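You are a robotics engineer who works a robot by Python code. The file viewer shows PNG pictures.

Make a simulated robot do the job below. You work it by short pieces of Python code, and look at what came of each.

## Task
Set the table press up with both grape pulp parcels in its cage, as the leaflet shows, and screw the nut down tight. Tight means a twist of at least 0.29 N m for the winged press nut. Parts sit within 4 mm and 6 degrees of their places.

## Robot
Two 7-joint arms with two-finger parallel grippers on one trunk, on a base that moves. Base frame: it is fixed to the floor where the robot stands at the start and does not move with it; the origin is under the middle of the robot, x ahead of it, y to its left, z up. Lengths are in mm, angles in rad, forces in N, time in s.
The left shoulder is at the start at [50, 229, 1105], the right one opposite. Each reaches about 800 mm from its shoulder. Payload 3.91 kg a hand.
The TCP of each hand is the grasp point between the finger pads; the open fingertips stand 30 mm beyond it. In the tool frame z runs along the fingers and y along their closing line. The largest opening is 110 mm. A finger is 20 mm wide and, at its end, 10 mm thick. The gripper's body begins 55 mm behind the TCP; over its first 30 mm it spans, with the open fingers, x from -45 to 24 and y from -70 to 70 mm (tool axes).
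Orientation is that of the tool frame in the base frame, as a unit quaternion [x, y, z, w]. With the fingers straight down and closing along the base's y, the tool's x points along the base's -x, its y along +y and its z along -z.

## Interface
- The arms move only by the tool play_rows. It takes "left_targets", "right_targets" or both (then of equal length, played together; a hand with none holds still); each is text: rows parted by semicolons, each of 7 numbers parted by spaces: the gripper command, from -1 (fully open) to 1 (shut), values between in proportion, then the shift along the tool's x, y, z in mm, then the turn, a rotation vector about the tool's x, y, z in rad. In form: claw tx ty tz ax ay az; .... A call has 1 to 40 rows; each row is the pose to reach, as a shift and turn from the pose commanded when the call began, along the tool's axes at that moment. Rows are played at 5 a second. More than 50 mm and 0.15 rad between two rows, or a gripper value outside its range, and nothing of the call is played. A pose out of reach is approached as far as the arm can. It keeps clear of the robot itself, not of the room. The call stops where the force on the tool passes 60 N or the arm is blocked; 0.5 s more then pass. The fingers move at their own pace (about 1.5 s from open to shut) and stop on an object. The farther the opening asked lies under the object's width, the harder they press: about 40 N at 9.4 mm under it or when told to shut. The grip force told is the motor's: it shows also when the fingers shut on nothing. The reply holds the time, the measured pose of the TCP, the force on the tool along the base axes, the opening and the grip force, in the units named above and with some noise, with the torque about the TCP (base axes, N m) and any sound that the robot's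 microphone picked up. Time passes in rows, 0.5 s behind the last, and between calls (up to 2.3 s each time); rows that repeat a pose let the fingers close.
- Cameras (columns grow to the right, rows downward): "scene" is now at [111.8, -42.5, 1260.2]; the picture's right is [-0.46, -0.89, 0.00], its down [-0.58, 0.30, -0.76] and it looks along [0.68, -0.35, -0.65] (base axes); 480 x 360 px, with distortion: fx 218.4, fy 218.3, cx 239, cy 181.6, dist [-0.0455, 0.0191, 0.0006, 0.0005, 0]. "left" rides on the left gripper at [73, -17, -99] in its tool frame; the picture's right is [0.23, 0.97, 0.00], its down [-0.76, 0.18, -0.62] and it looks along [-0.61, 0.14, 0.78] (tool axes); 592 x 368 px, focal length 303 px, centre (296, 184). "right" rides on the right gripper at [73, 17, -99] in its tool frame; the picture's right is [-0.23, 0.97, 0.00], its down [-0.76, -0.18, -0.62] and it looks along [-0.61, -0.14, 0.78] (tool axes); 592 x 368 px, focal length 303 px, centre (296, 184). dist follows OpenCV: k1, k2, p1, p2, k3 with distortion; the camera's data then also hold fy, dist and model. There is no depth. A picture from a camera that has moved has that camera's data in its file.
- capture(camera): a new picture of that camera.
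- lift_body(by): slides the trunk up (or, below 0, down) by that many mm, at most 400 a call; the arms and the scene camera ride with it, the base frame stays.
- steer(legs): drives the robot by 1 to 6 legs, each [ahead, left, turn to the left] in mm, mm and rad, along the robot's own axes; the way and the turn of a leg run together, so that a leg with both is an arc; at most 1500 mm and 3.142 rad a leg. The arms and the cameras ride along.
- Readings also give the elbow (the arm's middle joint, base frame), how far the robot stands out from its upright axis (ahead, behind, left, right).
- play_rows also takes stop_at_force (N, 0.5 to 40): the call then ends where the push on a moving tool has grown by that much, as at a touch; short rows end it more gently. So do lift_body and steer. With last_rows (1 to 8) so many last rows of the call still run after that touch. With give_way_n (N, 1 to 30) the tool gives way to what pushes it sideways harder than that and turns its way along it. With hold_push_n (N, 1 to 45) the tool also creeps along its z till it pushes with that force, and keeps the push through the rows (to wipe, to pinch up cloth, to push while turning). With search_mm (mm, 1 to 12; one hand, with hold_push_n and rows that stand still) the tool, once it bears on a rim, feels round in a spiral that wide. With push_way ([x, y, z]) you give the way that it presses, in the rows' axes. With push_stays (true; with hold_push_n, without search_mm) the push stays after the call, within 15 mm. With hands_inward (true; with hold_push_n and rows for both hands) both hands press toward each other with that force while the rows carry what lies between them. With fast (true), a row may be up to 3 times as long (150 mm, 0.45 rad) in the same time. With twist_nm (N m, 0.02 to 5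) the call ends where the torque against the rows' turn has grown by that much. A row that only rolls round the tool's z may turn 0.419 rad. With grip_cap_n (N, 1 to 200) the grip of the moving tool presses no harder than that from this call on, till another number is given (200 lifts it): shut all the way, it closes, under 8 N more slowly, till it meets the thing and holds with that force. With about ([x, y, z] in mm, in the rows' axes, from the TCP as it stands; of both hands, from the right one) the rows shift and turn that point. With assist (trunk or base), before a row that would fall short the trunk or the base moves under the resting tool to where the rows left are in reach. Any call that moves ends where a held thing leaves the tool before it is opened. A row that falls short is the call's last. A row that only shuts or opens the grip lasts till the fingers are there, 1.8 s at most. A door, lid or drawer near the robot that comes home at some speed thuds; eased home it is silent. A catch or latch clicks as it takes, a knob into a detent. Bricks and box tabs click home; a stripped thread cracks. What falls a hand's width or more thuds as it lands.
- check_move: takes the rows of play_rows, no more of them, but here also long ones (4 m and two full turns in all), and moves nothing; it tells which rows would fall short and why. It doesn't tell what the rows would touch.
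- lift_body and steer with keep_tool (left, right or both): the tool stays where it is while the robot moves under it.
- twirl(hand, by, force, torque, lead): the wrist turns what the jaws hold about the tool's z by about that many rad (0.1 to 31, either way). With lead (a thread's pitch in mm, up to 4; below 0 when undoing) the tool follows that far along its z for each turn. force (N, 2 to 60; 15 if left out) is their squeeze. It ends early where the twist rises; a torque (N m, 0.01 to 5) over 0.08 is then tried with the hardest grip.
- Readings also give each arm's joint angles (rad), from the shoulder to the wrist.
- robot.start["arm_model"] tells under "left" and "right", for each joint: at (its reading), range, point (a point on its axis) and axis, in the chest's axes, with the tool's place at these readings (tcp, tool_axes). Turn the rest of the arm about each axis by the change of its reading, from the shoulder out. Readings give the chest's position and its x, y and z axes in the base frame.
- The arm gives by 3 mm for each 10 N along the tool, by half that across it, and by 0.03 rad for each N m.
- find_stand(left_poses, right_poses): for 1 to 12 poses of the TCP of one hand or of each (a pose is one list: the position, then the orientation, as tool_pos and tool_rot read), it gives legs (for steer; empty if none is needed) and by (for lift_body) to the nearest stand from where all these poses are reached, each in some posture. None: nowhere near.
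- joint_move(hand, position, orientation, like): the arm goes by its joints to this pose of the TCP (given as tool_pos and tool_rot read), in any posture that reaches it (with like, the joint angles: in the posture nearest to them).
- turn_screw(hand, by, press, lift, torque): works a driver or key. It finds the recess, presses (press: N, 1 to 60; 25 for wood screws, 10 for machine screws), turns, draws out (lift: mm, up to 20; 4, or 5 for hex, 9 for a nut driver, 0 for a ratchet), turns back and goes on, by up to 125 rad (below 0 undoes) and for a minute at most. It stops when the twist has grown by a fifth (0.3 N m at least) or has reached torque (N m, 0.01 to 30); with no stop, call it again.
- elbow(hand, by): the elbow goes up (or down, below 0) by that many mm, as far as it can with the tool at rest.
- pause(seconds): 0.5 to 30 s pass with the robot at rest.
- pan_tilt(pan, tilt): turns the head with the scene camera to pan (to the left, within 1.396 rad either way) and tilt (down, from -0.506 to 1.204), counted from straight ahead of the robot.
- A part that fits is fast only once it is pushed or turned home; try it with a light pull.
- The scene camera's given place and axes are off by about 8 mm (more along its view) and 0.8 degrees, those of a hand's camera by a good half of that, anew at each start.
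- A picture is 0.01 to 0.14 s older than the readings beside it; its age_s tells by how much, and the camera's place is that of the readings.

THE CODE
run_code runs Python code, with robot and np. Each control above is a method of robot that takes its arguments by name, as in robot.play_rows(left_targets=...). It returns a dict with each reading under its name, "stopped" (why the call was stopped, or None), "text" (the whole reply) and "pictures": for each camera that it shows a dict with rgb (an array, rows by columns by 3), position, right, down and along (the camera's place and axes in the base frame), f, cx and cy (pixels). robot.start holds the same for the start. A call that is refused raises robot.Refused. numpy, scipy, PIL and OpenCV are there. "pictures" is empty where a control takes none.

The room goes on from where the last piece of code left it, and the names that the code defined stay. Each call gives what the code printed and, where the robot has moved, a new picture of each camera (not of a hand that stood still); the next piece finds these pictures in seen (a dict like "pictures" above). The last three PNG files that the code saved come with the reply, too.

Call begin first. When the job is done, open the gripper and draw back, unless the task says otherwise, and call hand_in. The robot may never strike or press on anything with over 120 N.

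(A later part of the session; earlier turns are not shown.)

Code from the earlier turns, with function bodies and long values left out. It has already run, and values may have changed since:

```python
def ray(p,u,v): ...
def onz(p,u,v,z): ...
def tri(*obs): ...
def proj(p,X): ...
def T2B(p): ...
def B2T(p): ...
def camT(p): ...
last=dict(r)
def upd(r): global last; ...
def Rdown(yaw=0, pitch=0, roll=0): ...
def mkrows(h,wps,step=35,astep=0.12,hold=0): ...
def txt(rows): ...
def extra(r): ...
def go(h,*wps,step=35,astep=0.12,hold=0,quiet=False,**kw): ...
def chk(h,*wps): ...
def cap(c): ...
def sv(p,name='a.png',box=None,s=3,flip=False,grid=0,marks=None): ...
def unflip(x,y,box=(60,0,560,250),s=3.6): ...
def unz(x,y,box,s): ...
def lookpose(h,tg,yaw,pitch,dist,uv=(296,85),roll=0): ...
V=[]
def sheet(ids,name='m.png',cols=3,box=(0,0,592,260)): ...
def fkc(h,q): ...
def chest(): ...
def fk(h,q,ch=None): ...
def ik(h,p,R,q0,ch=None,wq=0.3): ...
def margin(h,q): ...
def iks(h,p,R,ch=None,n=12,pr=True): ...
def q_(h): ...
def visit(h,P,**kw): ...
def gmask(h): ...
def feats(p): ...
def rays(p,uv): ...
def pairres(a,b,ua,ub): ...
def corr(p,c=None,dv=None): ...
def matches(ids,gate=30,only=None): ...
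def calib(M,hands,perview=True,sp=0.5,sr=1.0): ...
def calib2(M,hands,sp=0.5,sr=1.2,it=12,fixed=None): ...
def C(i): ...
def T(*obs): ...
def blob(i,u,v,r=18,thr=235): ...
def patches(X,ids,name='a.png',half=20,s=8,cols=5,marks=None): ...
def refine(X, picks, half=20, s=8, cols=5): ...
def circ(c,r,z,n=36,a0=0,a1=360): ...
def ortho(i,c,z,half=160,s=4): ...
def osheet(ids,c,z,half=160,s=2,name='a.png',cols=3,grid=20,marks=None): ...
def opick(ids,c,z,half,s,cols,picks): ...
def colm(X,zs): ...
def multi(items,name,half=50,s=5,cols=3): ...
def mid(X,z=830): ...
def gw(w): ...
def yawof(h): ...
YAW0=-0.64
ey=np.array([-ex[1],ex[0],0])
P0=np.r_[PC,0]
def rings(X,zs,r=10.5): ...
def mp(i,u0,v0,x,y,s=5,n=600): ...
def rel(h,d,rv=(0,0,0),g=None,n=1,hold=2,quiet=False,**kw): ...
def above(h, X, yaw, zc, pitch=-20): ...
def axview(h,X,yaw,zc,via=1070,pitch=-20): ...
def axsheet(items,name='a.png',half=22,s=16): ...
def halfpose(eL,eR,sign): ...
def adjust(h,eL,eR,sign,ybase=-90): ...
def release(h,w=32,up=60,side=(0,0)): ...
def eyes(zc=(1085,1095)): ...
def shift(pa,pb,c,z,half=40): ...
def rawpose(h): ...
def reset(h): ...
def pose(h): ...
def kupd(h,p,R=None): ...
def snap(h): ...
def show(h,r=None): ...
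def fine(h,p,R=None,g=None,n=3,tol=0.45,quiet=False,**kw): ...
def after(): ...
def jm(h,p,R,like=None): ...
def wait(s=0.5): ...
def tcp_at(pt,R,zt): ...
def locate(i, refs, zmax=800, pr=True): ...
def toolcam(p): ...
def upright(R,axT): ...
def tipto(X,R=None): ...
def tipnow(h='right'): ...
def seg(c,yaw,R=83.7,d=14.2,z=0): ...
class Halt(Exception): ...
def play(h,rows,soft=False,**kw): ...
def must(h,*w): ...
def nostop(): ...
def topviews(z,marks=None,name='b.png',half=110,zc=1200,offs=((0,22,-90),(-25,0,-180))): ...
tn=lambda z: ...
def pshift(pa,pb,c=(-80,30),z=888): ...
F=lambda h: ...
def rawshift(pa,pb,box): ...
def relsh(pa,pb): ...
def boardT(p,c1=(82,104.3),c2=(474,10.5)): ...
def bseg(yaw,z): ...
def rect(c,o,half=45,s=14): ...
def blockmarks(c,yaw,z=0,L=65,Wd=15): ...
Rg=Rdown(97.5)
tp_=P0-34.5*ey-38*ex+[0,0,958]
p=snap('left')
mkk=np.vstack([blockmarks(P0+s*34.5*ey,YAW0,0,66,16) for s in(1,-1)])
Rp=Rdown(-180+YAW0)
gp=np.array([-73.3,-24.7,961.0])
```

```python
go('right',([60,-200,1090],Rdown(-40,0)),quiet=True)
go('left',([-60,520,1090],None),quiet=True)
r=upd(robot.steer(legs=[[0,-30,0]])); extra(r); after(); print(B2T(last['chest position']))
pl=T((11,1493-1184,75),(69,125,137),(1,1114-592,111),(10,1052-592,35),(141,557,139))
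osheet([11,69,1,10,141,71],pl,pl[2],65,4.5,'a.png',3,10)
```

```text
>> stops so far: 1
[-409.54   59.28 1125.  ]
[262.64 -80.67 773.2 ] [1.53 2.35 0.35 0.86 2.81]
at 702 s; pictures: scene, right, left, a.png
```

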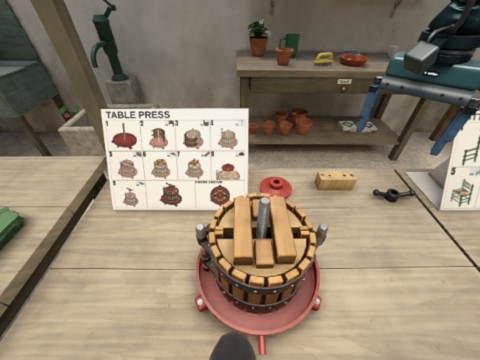

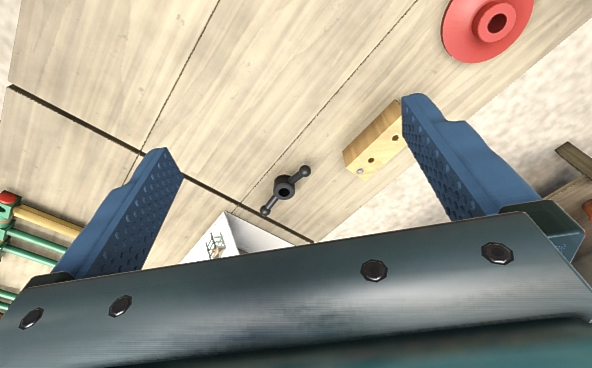

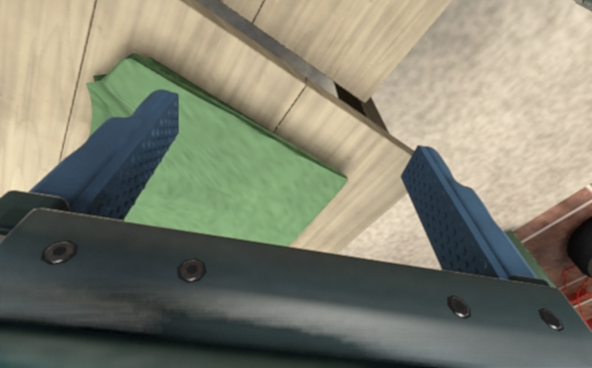

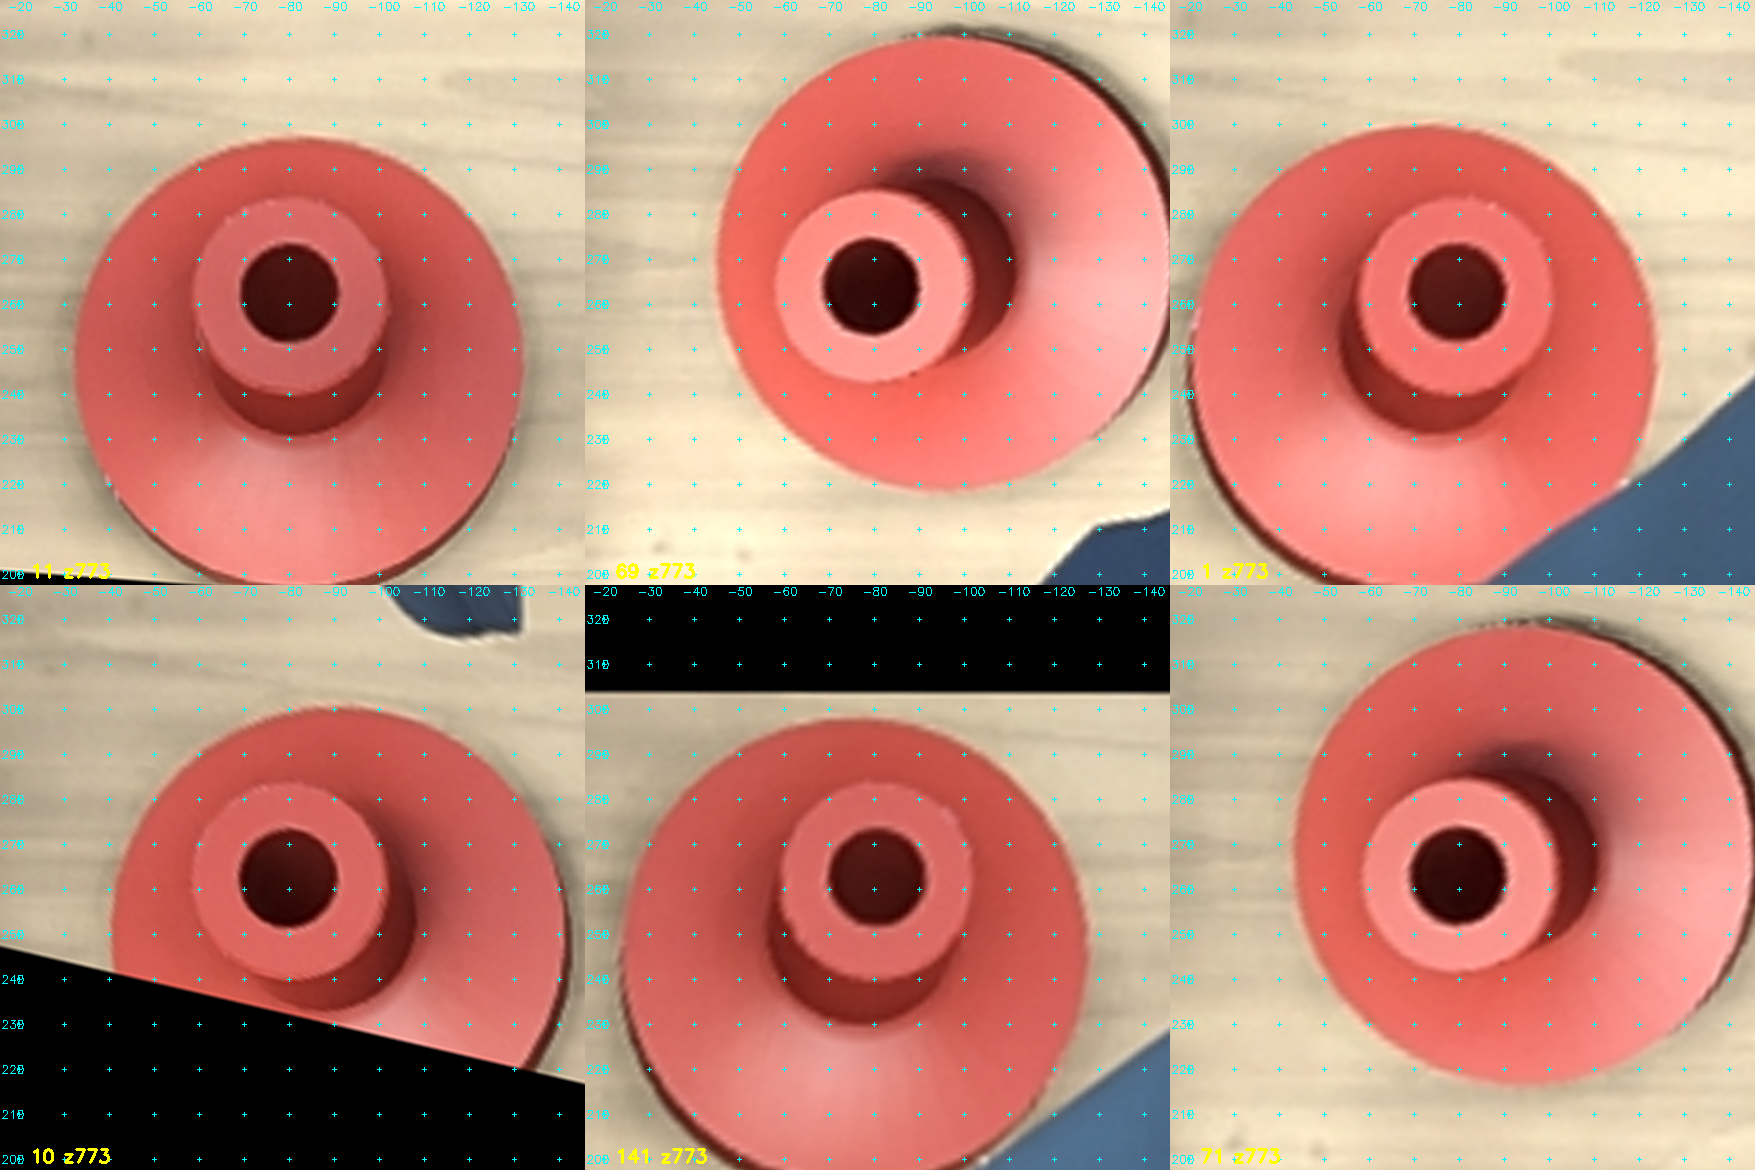

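```python
Rg=Rdown(0,18); ft=np.array([262.7+2.0,-80,760.]); gp=tcp_at(ft,Rg,30)
w=[([160,-130,980],Rdown(-10,10),gw(66)),(gp+[-10,0,60],Rg)]
must('right',*w,(gp,Rg),(gp+[-20,0,120],Rg),([130,-90,1080],Rg),([-40,9,1080],Rg),([-40,9,985],Rg))
go('right',*w,quiet=True)
fine('right',gp+[-5,0,35],Rg)
p=snap('right'); osheet([p['id']],(262.7,-80),773.5,45,8,'a.png',1,10,marks=circ((262.7,-80),21.5,0))
go('right',(gp+[0,0,8],Rg),step=8,stop_at_force=5,quiet=True); nostop()
go('right',(gp,Rg),step=3,stop_at_force=5)
rel('right',[0,0,0],g=gw(49),hold=1,quiet=True); rel('right',[0,0,0],g=1,hold=3)
p2=snap('right'); zg=pose('right')[0][2]
rel('right',[-3,0,30],n=3,hold=2); p3=snap('right'); sheet([p2['id'],p3['id']],cols=2)
```

```text
right every row is in reach
right t 706.6 p [250.28 -80.08 823.52] raw [-0.25 -0.14 -0.02] z [ 309.    1. -951.] yaw 0.02 F [-0.6   0.22 -0.1 ] M [ 0.03  0.02 -0.05] w 65.8 gf 0.0 stop 
right t 709.4 p [256.24 -79.89 788.43] raw [ 1.91  0.26 -0.23] z [ 309.    1. -951.] yaw 0.02 F [ 0.44 -0.06  0.2 ] M [-0.01 -0.    0.02] w 65.8 gf 0.1 stop 
  >> right joints allow a turn about the tool's z of: [5.585, -0.349]
  >> stops so far: 1
right t 711.4 p [256.24 -79.89 788.43] raw [ 1.85  0.13 -0.53] z [ 309.    1. -951.] yaw 0.02 F [-0.09  0.6  -0.6 ] M [-0.03  0.   -0.02] w 43.9 gf 40.5 stop 
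right t 713.2 p [253.74 -79.38 818.35] raw [0.79 1.17 0.25] z [ 308.    0. -951.] yaw 0.02 F [-0.98  0.1  -9.1 ] M [-0.02  0.03 -0.01] w 43.9 gf 39.1 stop
at 713 s; pictures: scene, right, a.png, m.png
```

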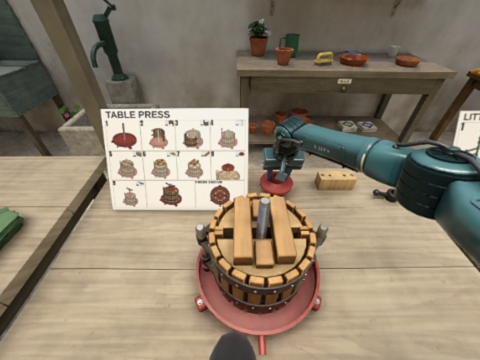

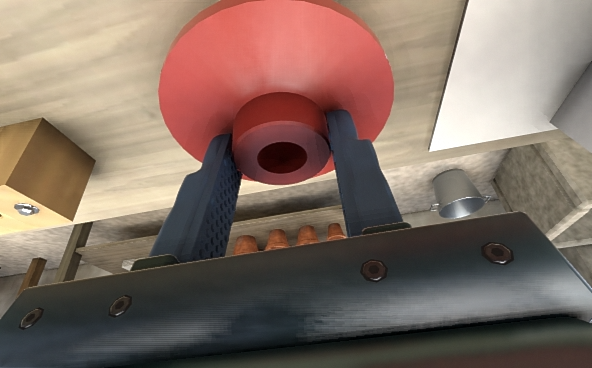

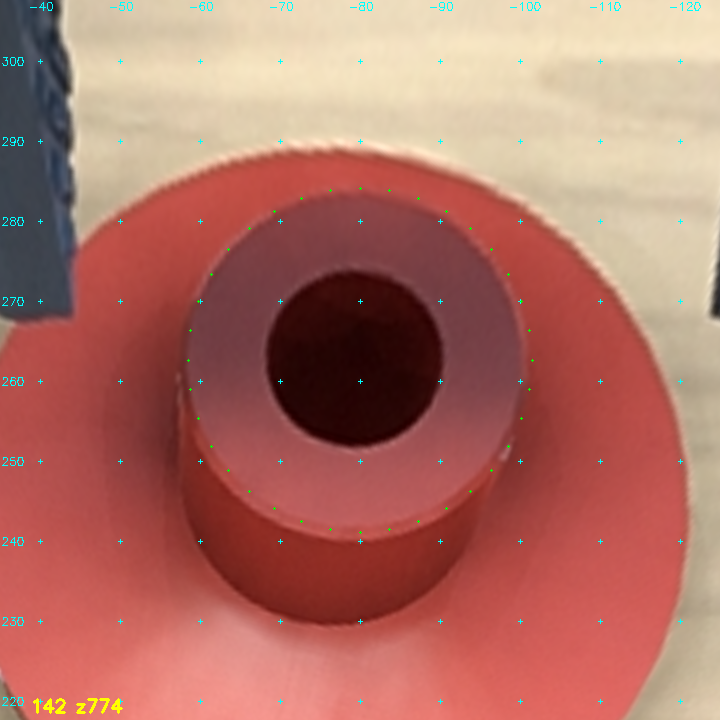

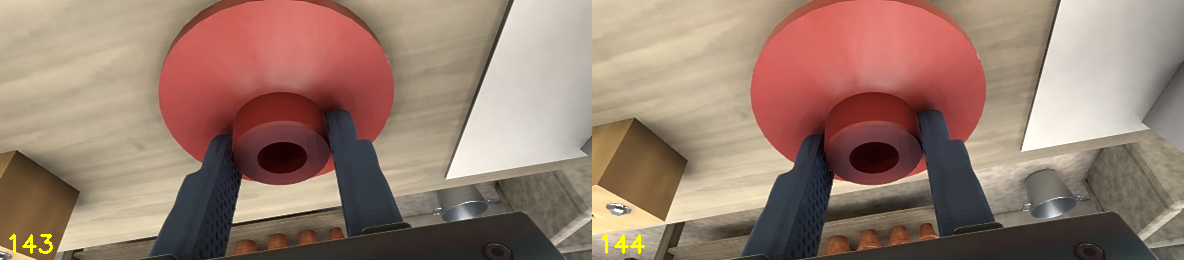

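```python
zt=773.5+p3['tp'][2]-zg
hw=onz(corr(p3),282.2,157.3,zt); print(hw-p3['tp'], np.array([262.8,-79.6,773.5])-p2['tp'])
osheet([p3['id']],hw,zt,30,10,'a.png',1,10,marks=np.vstack([circ(hw,11,0),circ(hw,22,0)]))
off=(hw-p3['tp']+np.array([262.8,-79.8,773.5])-p2['tp'])/2; print(off)
SP=np.array([-32.2,9.0,0])
hubto=lambda z: SP+[0,0,z]-off
go('right',(gp+[-20,0,120],Rg),([130,-90,1085],Rg),(hubto(1065),Rg),quiet=True,step=25)
fine('right',hubto(1041),Rg)
p=snap('right'); s=cap('scene'); sv(s,'b.png',(200,120,330,270),7)
```

```text
[  4.63   0.51 -14.74] [  6.41   0.28 -14.74]
[  5.52   0.3  -14.74]
right t 719.5 p [ -37.43    8.79 1055.88] raw [0.63 0.19 0.32] z [ 309.   -0. -951.] yaw 0.01 F [ 0.7   0.13 -9.2 ] M [-0.    0.04 -0.02] w 43.9 gf 39.5 stop
at 720 s; pictures: scene, right, a.png, b.png
```

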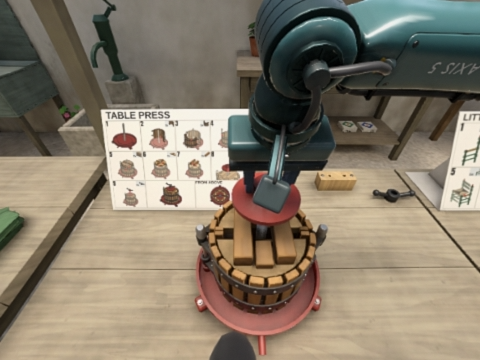

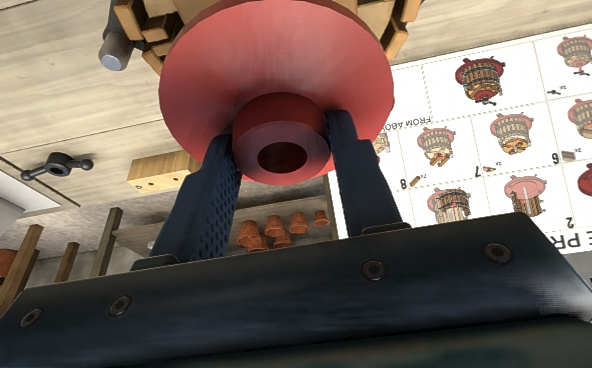

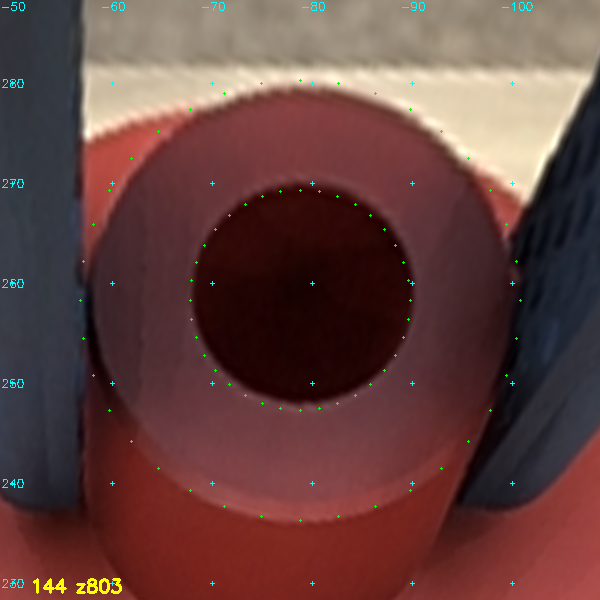

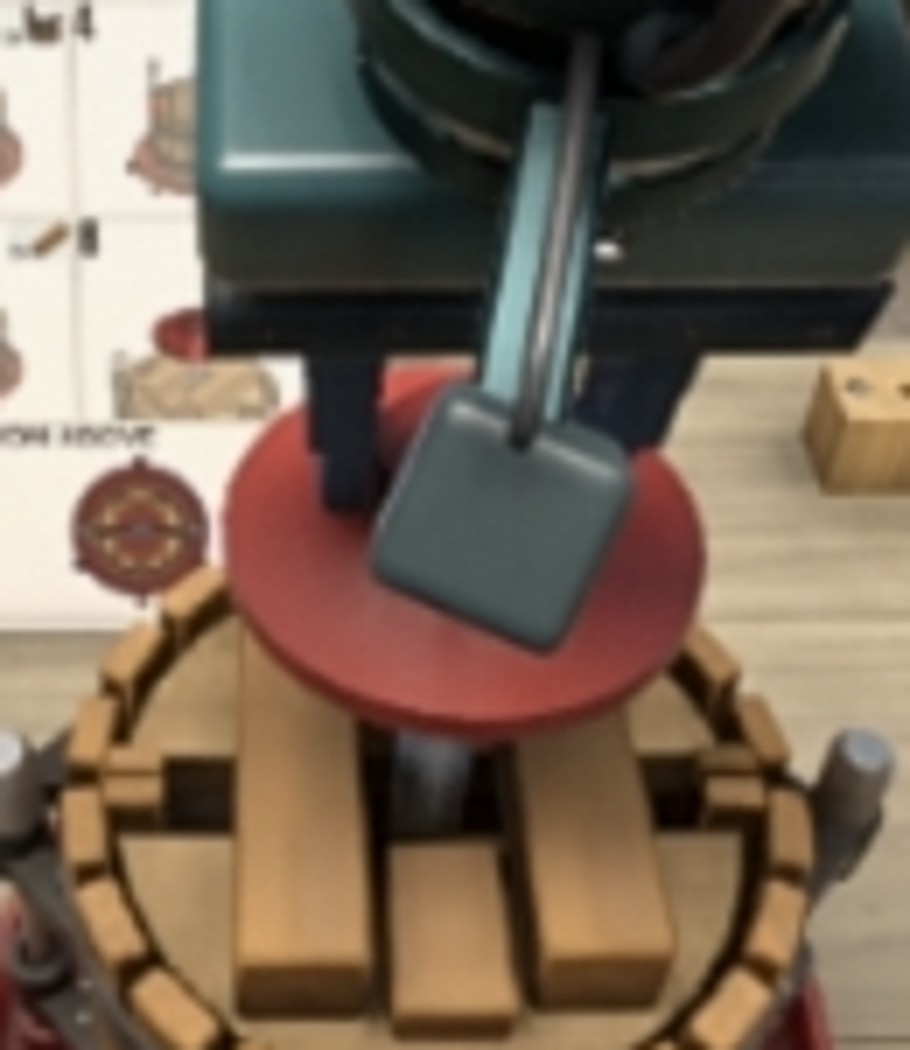

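```python
go('right',(hubto(1020),Rg),step=2,stop_at_force=7); print('hub z',(pose('right')[0]+off)[2]); nostop()
go('right',(hubto(984),Rg),step=4,stop_at_force=7); print('hub z',(pose('right')[0]+off)[2]); nostop()
go('right',(hubto(966),Rg),step=1.5,stop_at_force=8); print('hub z',(pose('right')[0]+off)[2])
```

```text
right t 722.0 p [ -37.22    8.44 1034.98] raw [ 1.25 -0.66  0.62] z [ 309.    1. -951.] yaw 0.02 F [-1.51  2.66 -7.5 ] M [0.11 0.05 0.02] w 43.9 gf 40.2 stop 
  >> right joints allow a turn about the tool's z of: [4.538, -1.396]
  >> stops so far: 1
hub z 1020.247287150469
right t 724.3 p [-37.82   8.77 998.65] raw [-0.2   0.12 -0.15] z [ 310.   -1. -951.] yaw 0.01 F [ 0.54  0.28 -9.3 ] M [ 0.01  0.03 -0.02] w 43.9 gf 39.6 stop 
  >> right joints allow a turn about the tool's z of: [4.538, -1.571]
  >> stops so far: 1
hub z 983.91893796469
right t 726.5 p [-37.4    7.94 990.6 ] raw [0. 0. 0.] z [ 309.   -2. -951.] yaw 0.02 F [-1.61  0.1  -7.5 ] M [0.   0.03 0.  ] w 43.9 gf 39.7 stop stopped in row 9 (right hand): the force on the tool changed by as muc
  >> right joints allow a turn about the tool's z of: [4.538, -1.571]
  >> stops so far: 1
  >> stopped in row 9 (right hand): the force on the tool changed by as much as was asked; the commanded pose now lies on the row's line, as far along as the tool got
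hub z 975.8645626071252
at 727 s; pictures: scene, right
```

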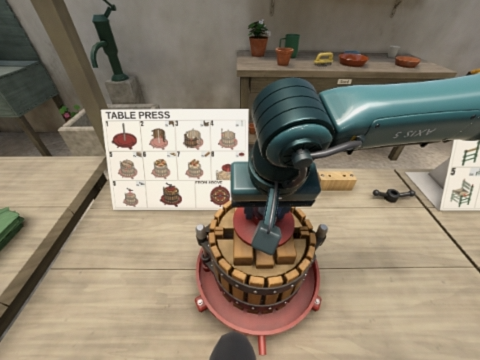

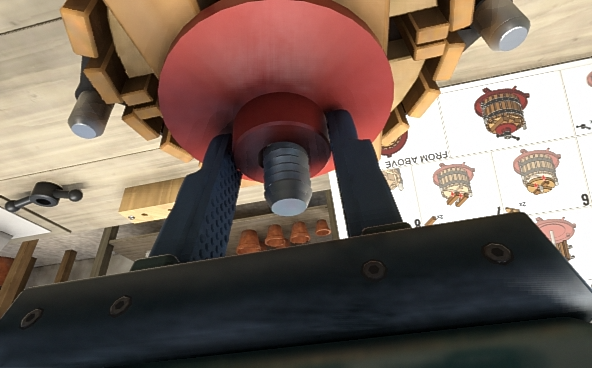

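```python
rel('right',[0,0,-2],n=2,hold=2)
rel('right',[0,0,0],g=gw(62),hold=3,quiet=True)
rel('right',[0,0,75],n=4,hold=1,quiet=True); reset('right')
p=snap('right'); sv(p,'c.png',(130,0,450,200),4)
go('right',([40,-220,1060],Rdown(-20,10),-1),quiet=True)
r=upd(robot.steer(legs=[[0,-190,0]])); extra(r); after(); print(B2T(last['chest position'])); show('left')
a=visit('right',lookpose('right',[212,-455,760],-10,45,210))
b=visit('right',lookpose('right',[212,-455,760],-30,-5,230))
nt=T((a['id'],*proj(C(a['id']),[212,-457,773])),(b['id'],*proj(C(b['id']),[212,-457,773])))
sv(a,'a.png',(170,20,430,150),6,grid=20); sv(b,'b.png',(170,20,430,150),6,grid=20)
```

```text
right t 727.4 p [-37.3    7.97 989.64] raw [0.09 0.03 0.96] z [ 309.   -2. -951.] yaw 0.02 F [-0.79 -0.79 -0.9 ] M [0.03 0.14 0.  ] w 43.9 gf 40.0 stop 
  >> stops so far: 1
[-408.57 -129.29 1126.  ]
left t 735.0 p [ -64.01  301.57 1089.4 ] raw [0. 0. 0.] z [   -2.    -4. -1000.] yaw 110.28 F [ 0.29  0.41 -0.7 ] M [ 0.01  0.   -0.01] w 109.8 gf 0.1 stop 
147 [ 145.86 -443.77  830.56] 1.1
148 [ 217.45 -456.79  877.31] 1.1
[ 212. -457.  773.] [0. 0.]
at 740 s; pictures: scene, right, left, c.png, a.png, b.png
```

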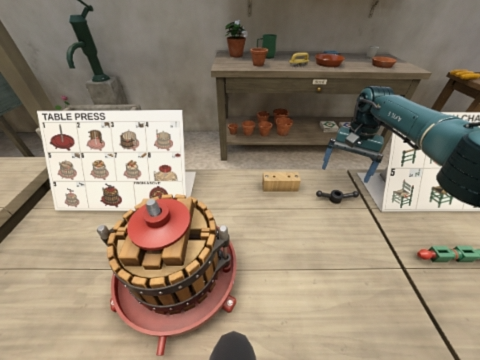

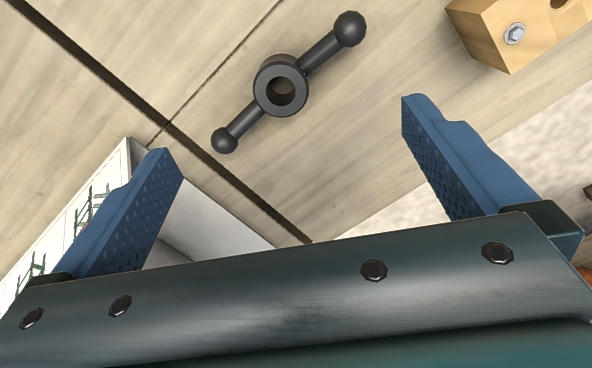

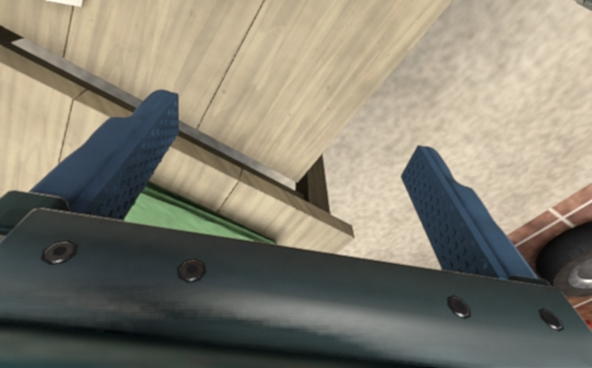

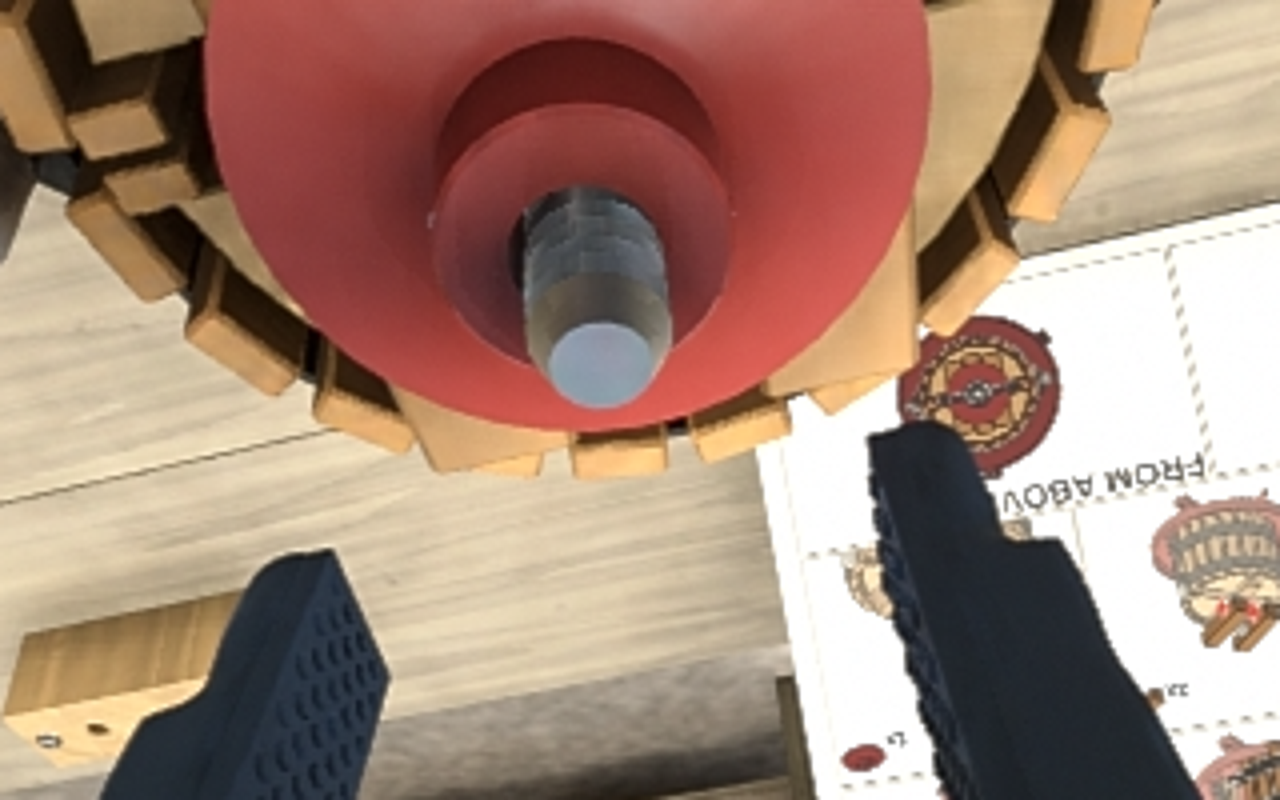

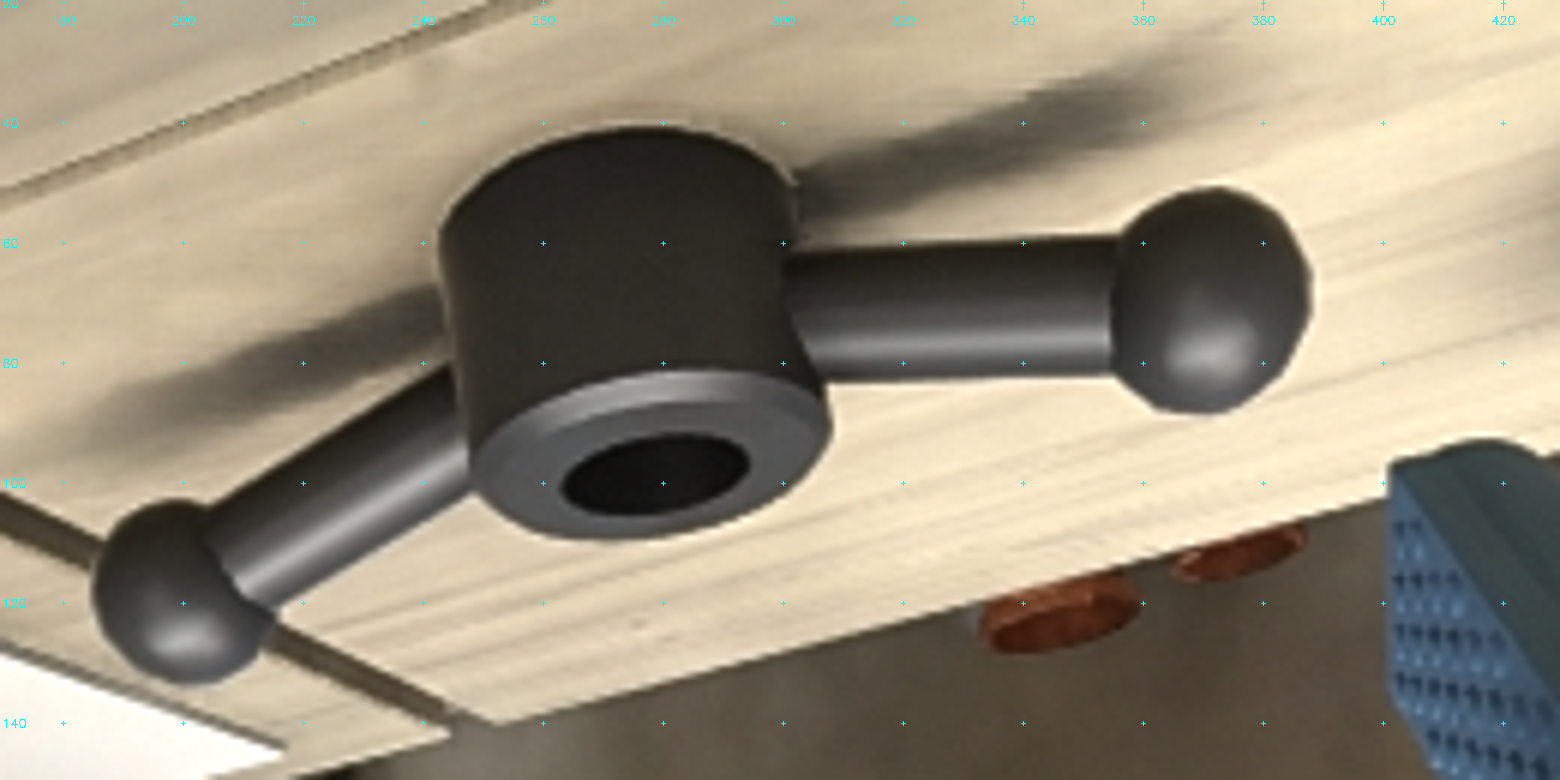

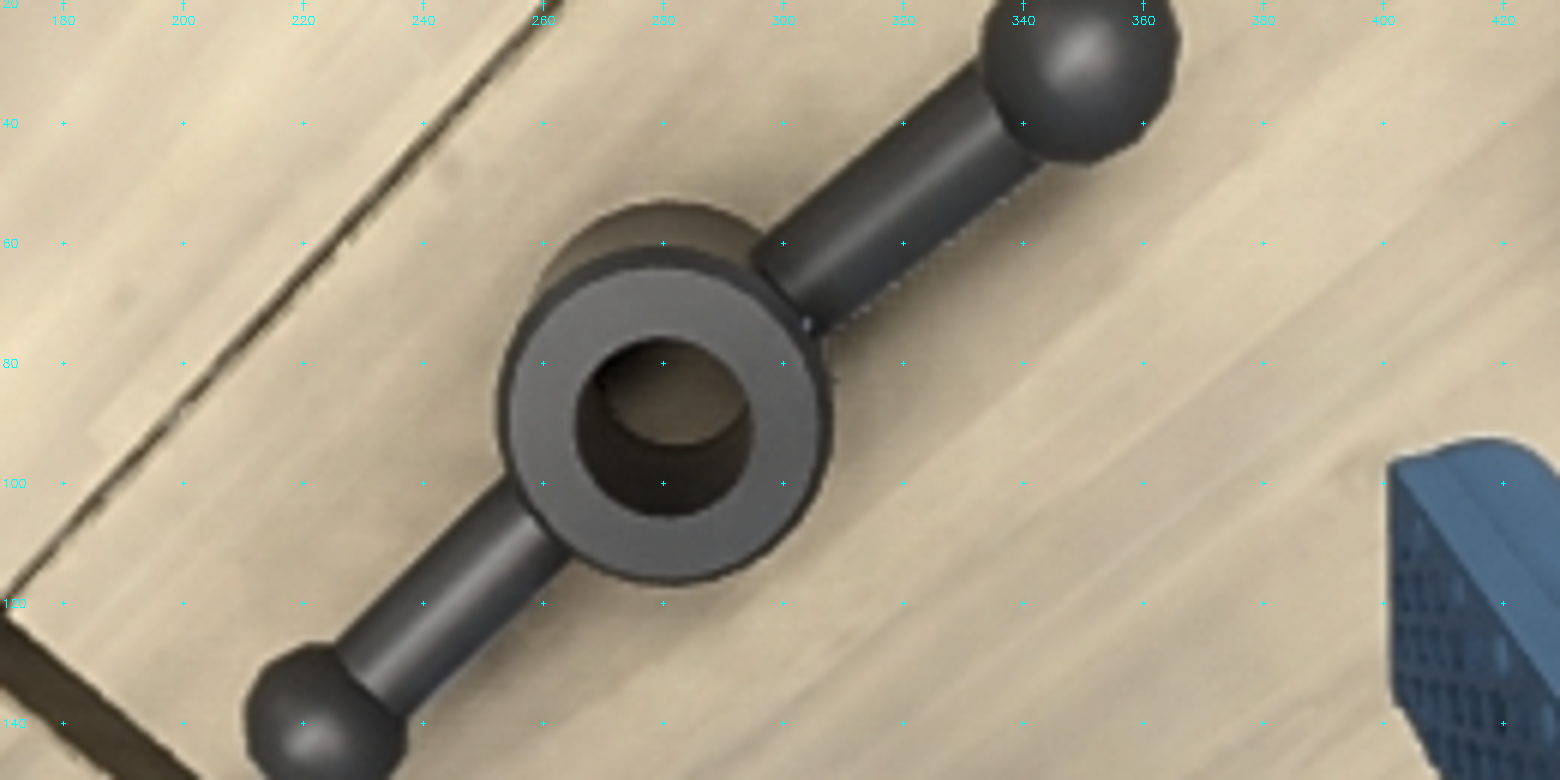

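```python
import inspect
print(T((147,278.8,98.5),(148,280.3,90.5)))
print(T((147,371.5,69.5),(148,349.5,29.5)))
print(T((147,200,118),(148,224,140)))
show('right'); print(q_('right'))
```

```text
[ 212.45 -459.57  767.91] [0.71 0.71]
[ 212.45 -459.57  767.91]
[ 215.19 -400.19  766.05] [0.06 0.06]
[ 215.19 -400.19  766.05]
[ 210.43 -518.94  765.78] [0.61 0.61]
[ 210.43 -518.94  765.78]
right t 740.3 p [ 217.45 -456.79  877.31] raw [0.78 0.79 0.39] z [ -72.   46. -996.] yaw -29.99 F [-0.32  0.63 -0.2 ] M [0.01 0.03 0.03] w 109.6 gf 0.1 stop 
[ 1.47  0.38 -1.56  0.43 -1.53  1.54 -2.58]
at 740 s; pictures: none, as the robot has not moved
```

```python
NC=np.array([212.6,-459.6])
mk=np.vstack([circ(NC,19,773.5),circ(NC,10,773.5)])
osheet([147,148,115,116],NC,773.5,80,5,'a.png',2,20,marks=mk)
sv(V[147],'b.png',(170,20,400,200),5,grid=10)
sv(V[148],'c.png',(170,0,400,180),5,grid=10)
print([ (i,np.round(C(i)['position'],0)) for i in (147,148,115,116)])
```

```text
[(147, array([  33., -402.,  849.])), (148, array([ 175., -407.,  980.])), (115, array([ 141., -385.,  956.])), (116, array([ 247., -338.,  996.]))]
at 740 s; pictures: a.png, b.png, c.png
```

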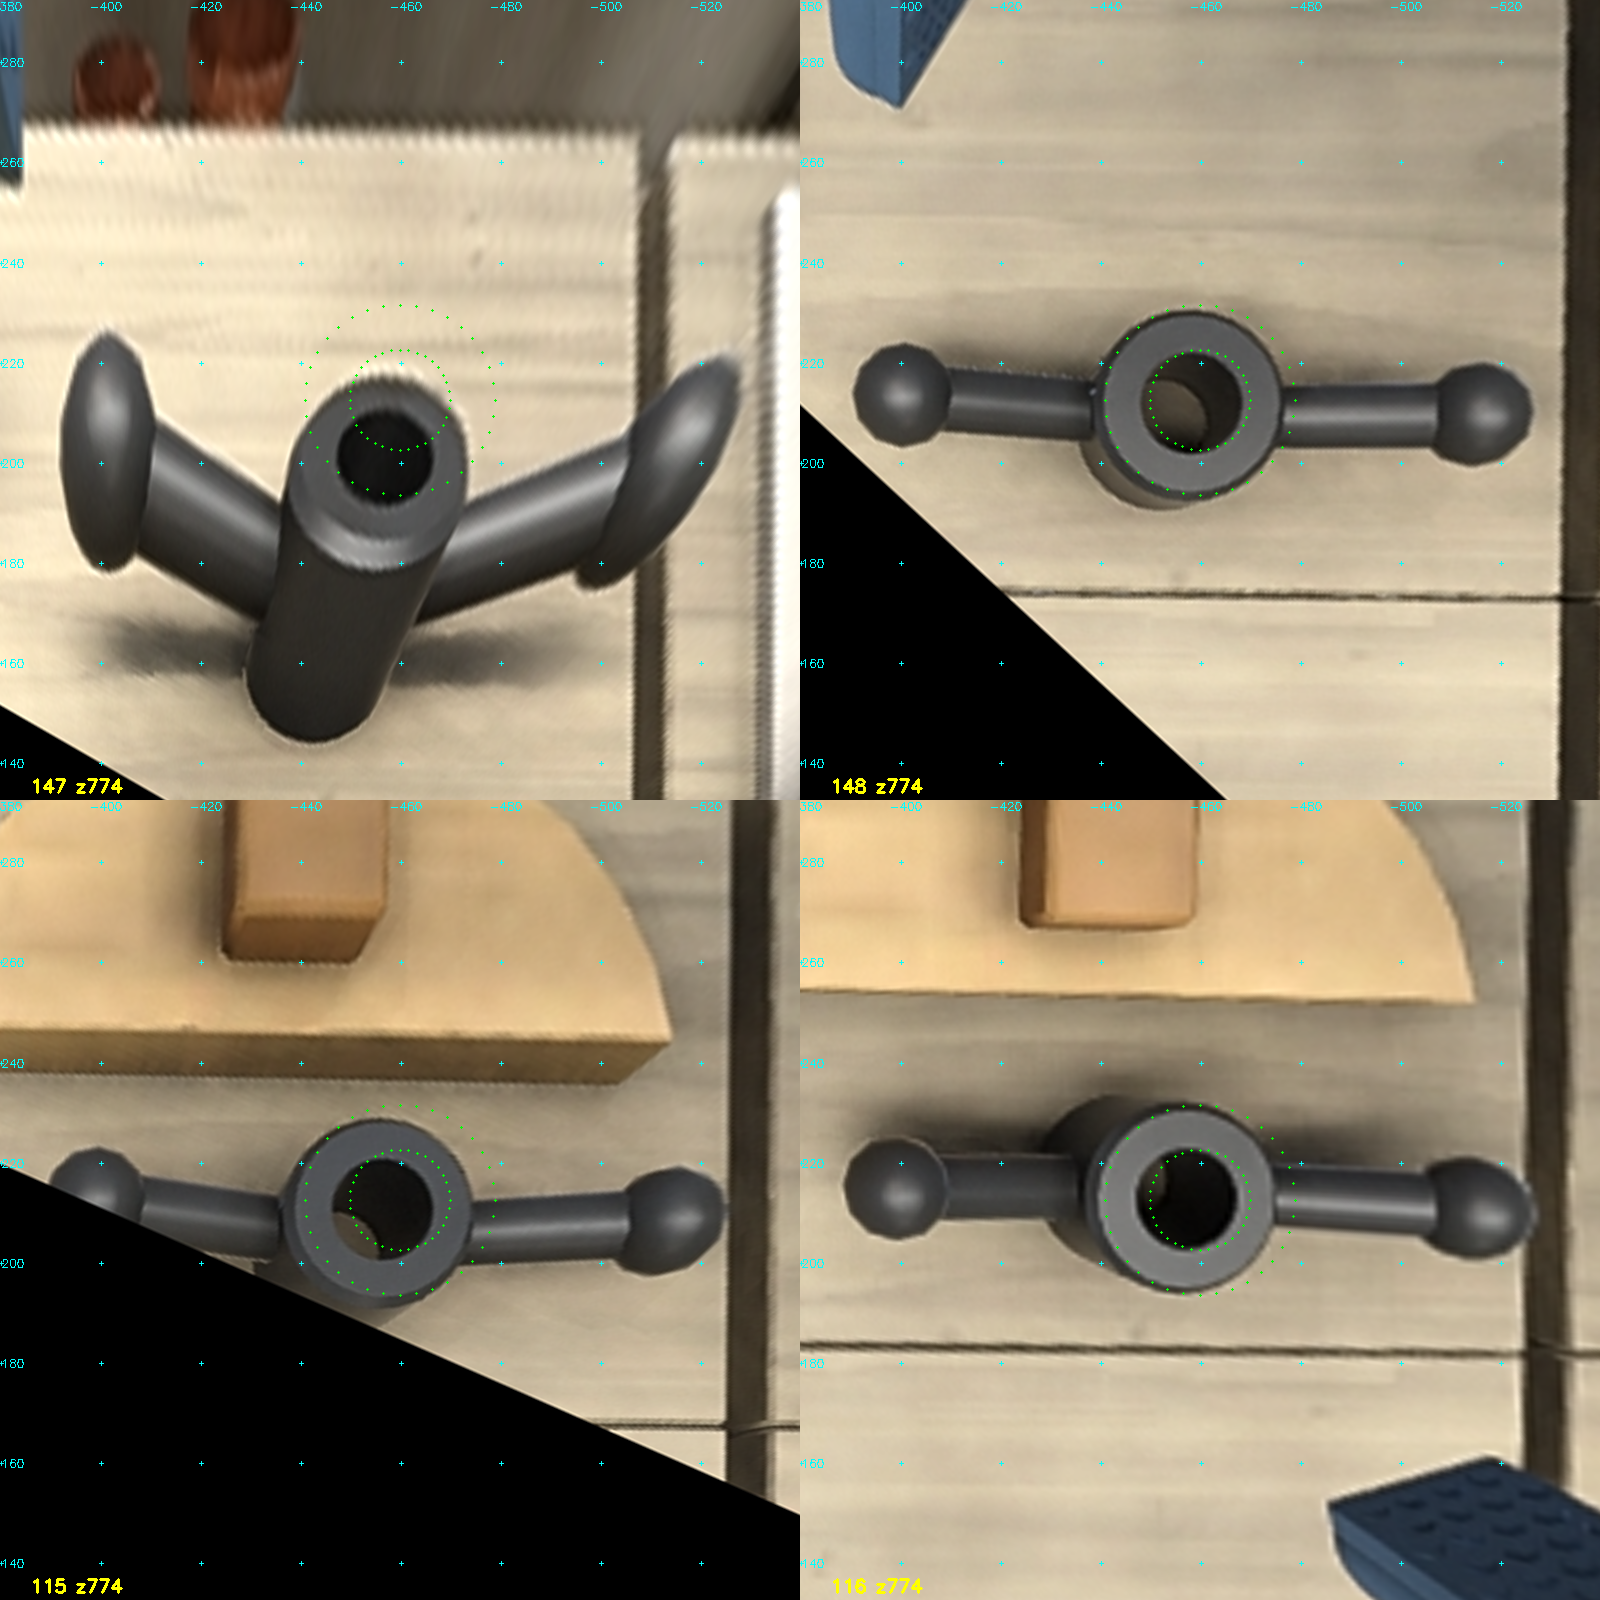

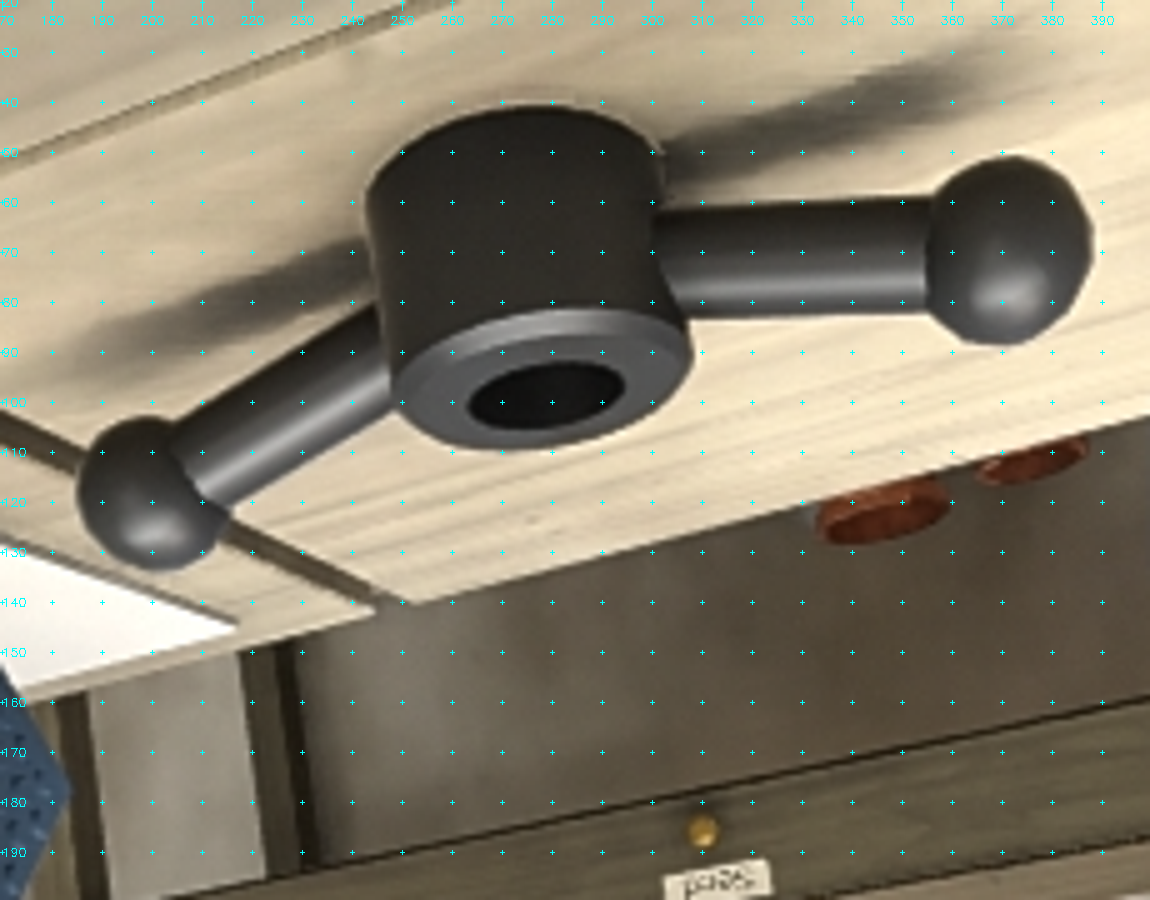

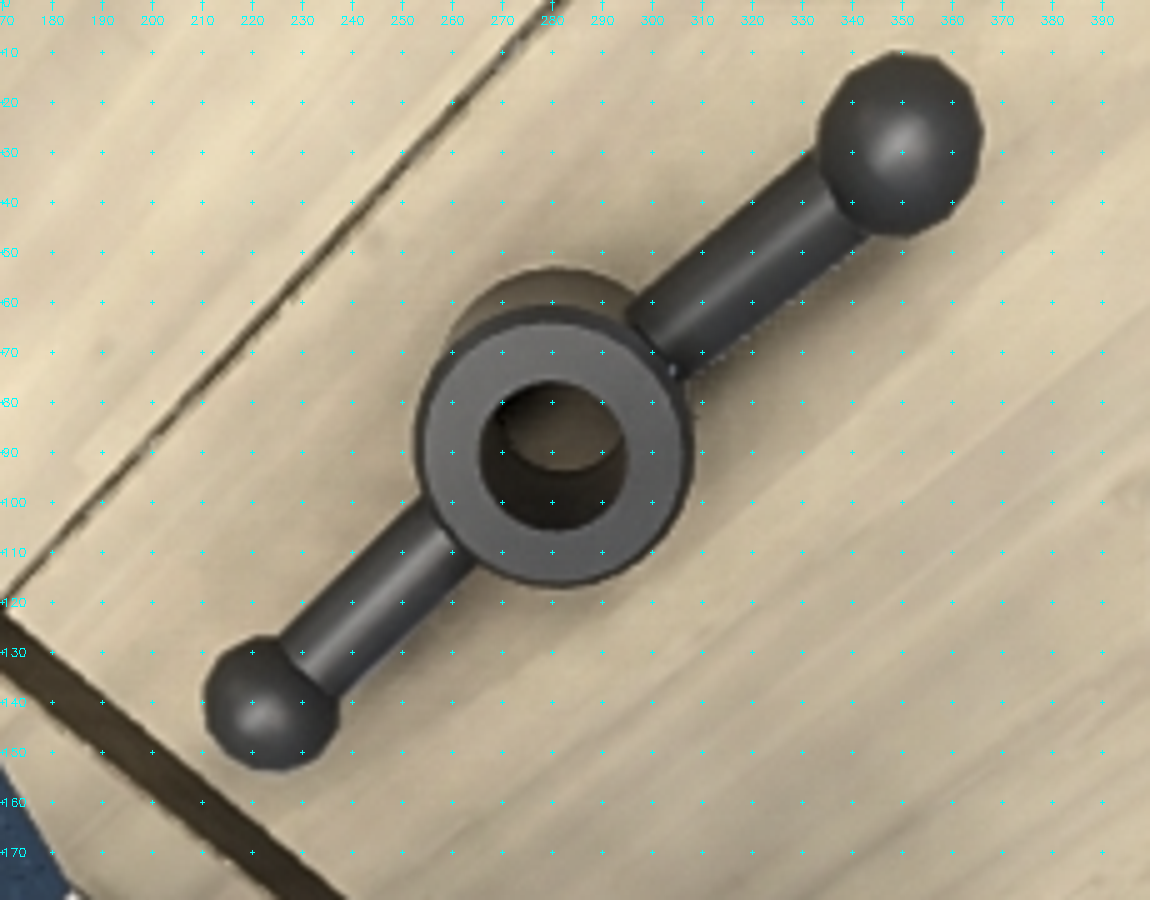

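```python
NC=np.array([212.7,-459.6])
Rn=Rdown(-92.3,0)
print(chk('right',(np.array([*NC,850]),Rn,gw(62)),(np.array([*NC,775]),Rn,gw(62))))
```

```text
(h, *wps)
right every row is in reach
every row is in reach
at 740 s; pictures: scene
```

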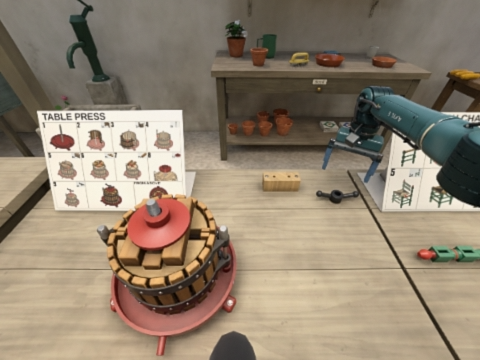

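```python
go('right',(np.array([*NC,870]),Rn,gw(62)),hold=2)
fine('right',[*NC,830],Rn,gw(62))
p=snap('right'); print(p['id'])
mk=np.vstack([circ(NC,19,768),circ(NC,10,768)])
osheet([p['id'],148],NC,768,80,5,'a.png',2,20,marks=mk)
```

```text
right t 742.8 p [ 212.98 -459.66  869.8 ] raw [ 0.14 -0.03 -0.1 ] z [    0.    -2. -1000.] yaw -92.56 F [ 0.22 -0.35  0.9 ] M [-0.01 -0.03  0.02] w 61.9 gf 0.0 stop 
  >> right joints allow a turn about the tool's z of: [4.363, -1.571]
  >> stops so far: 1
right t 744.3 p [ 212.4  -459.4   830.14] raw [-0.54  0.35  0.26] z [    0.    -1. -1000.] yaw -92.26 F [-0.38 -1.39 -0.1 ] M [ 0.01 -0.01  0.01] w 61.9 gf 0.0 stop 
149
at 744 s; pictures: scene, right, a.png
```

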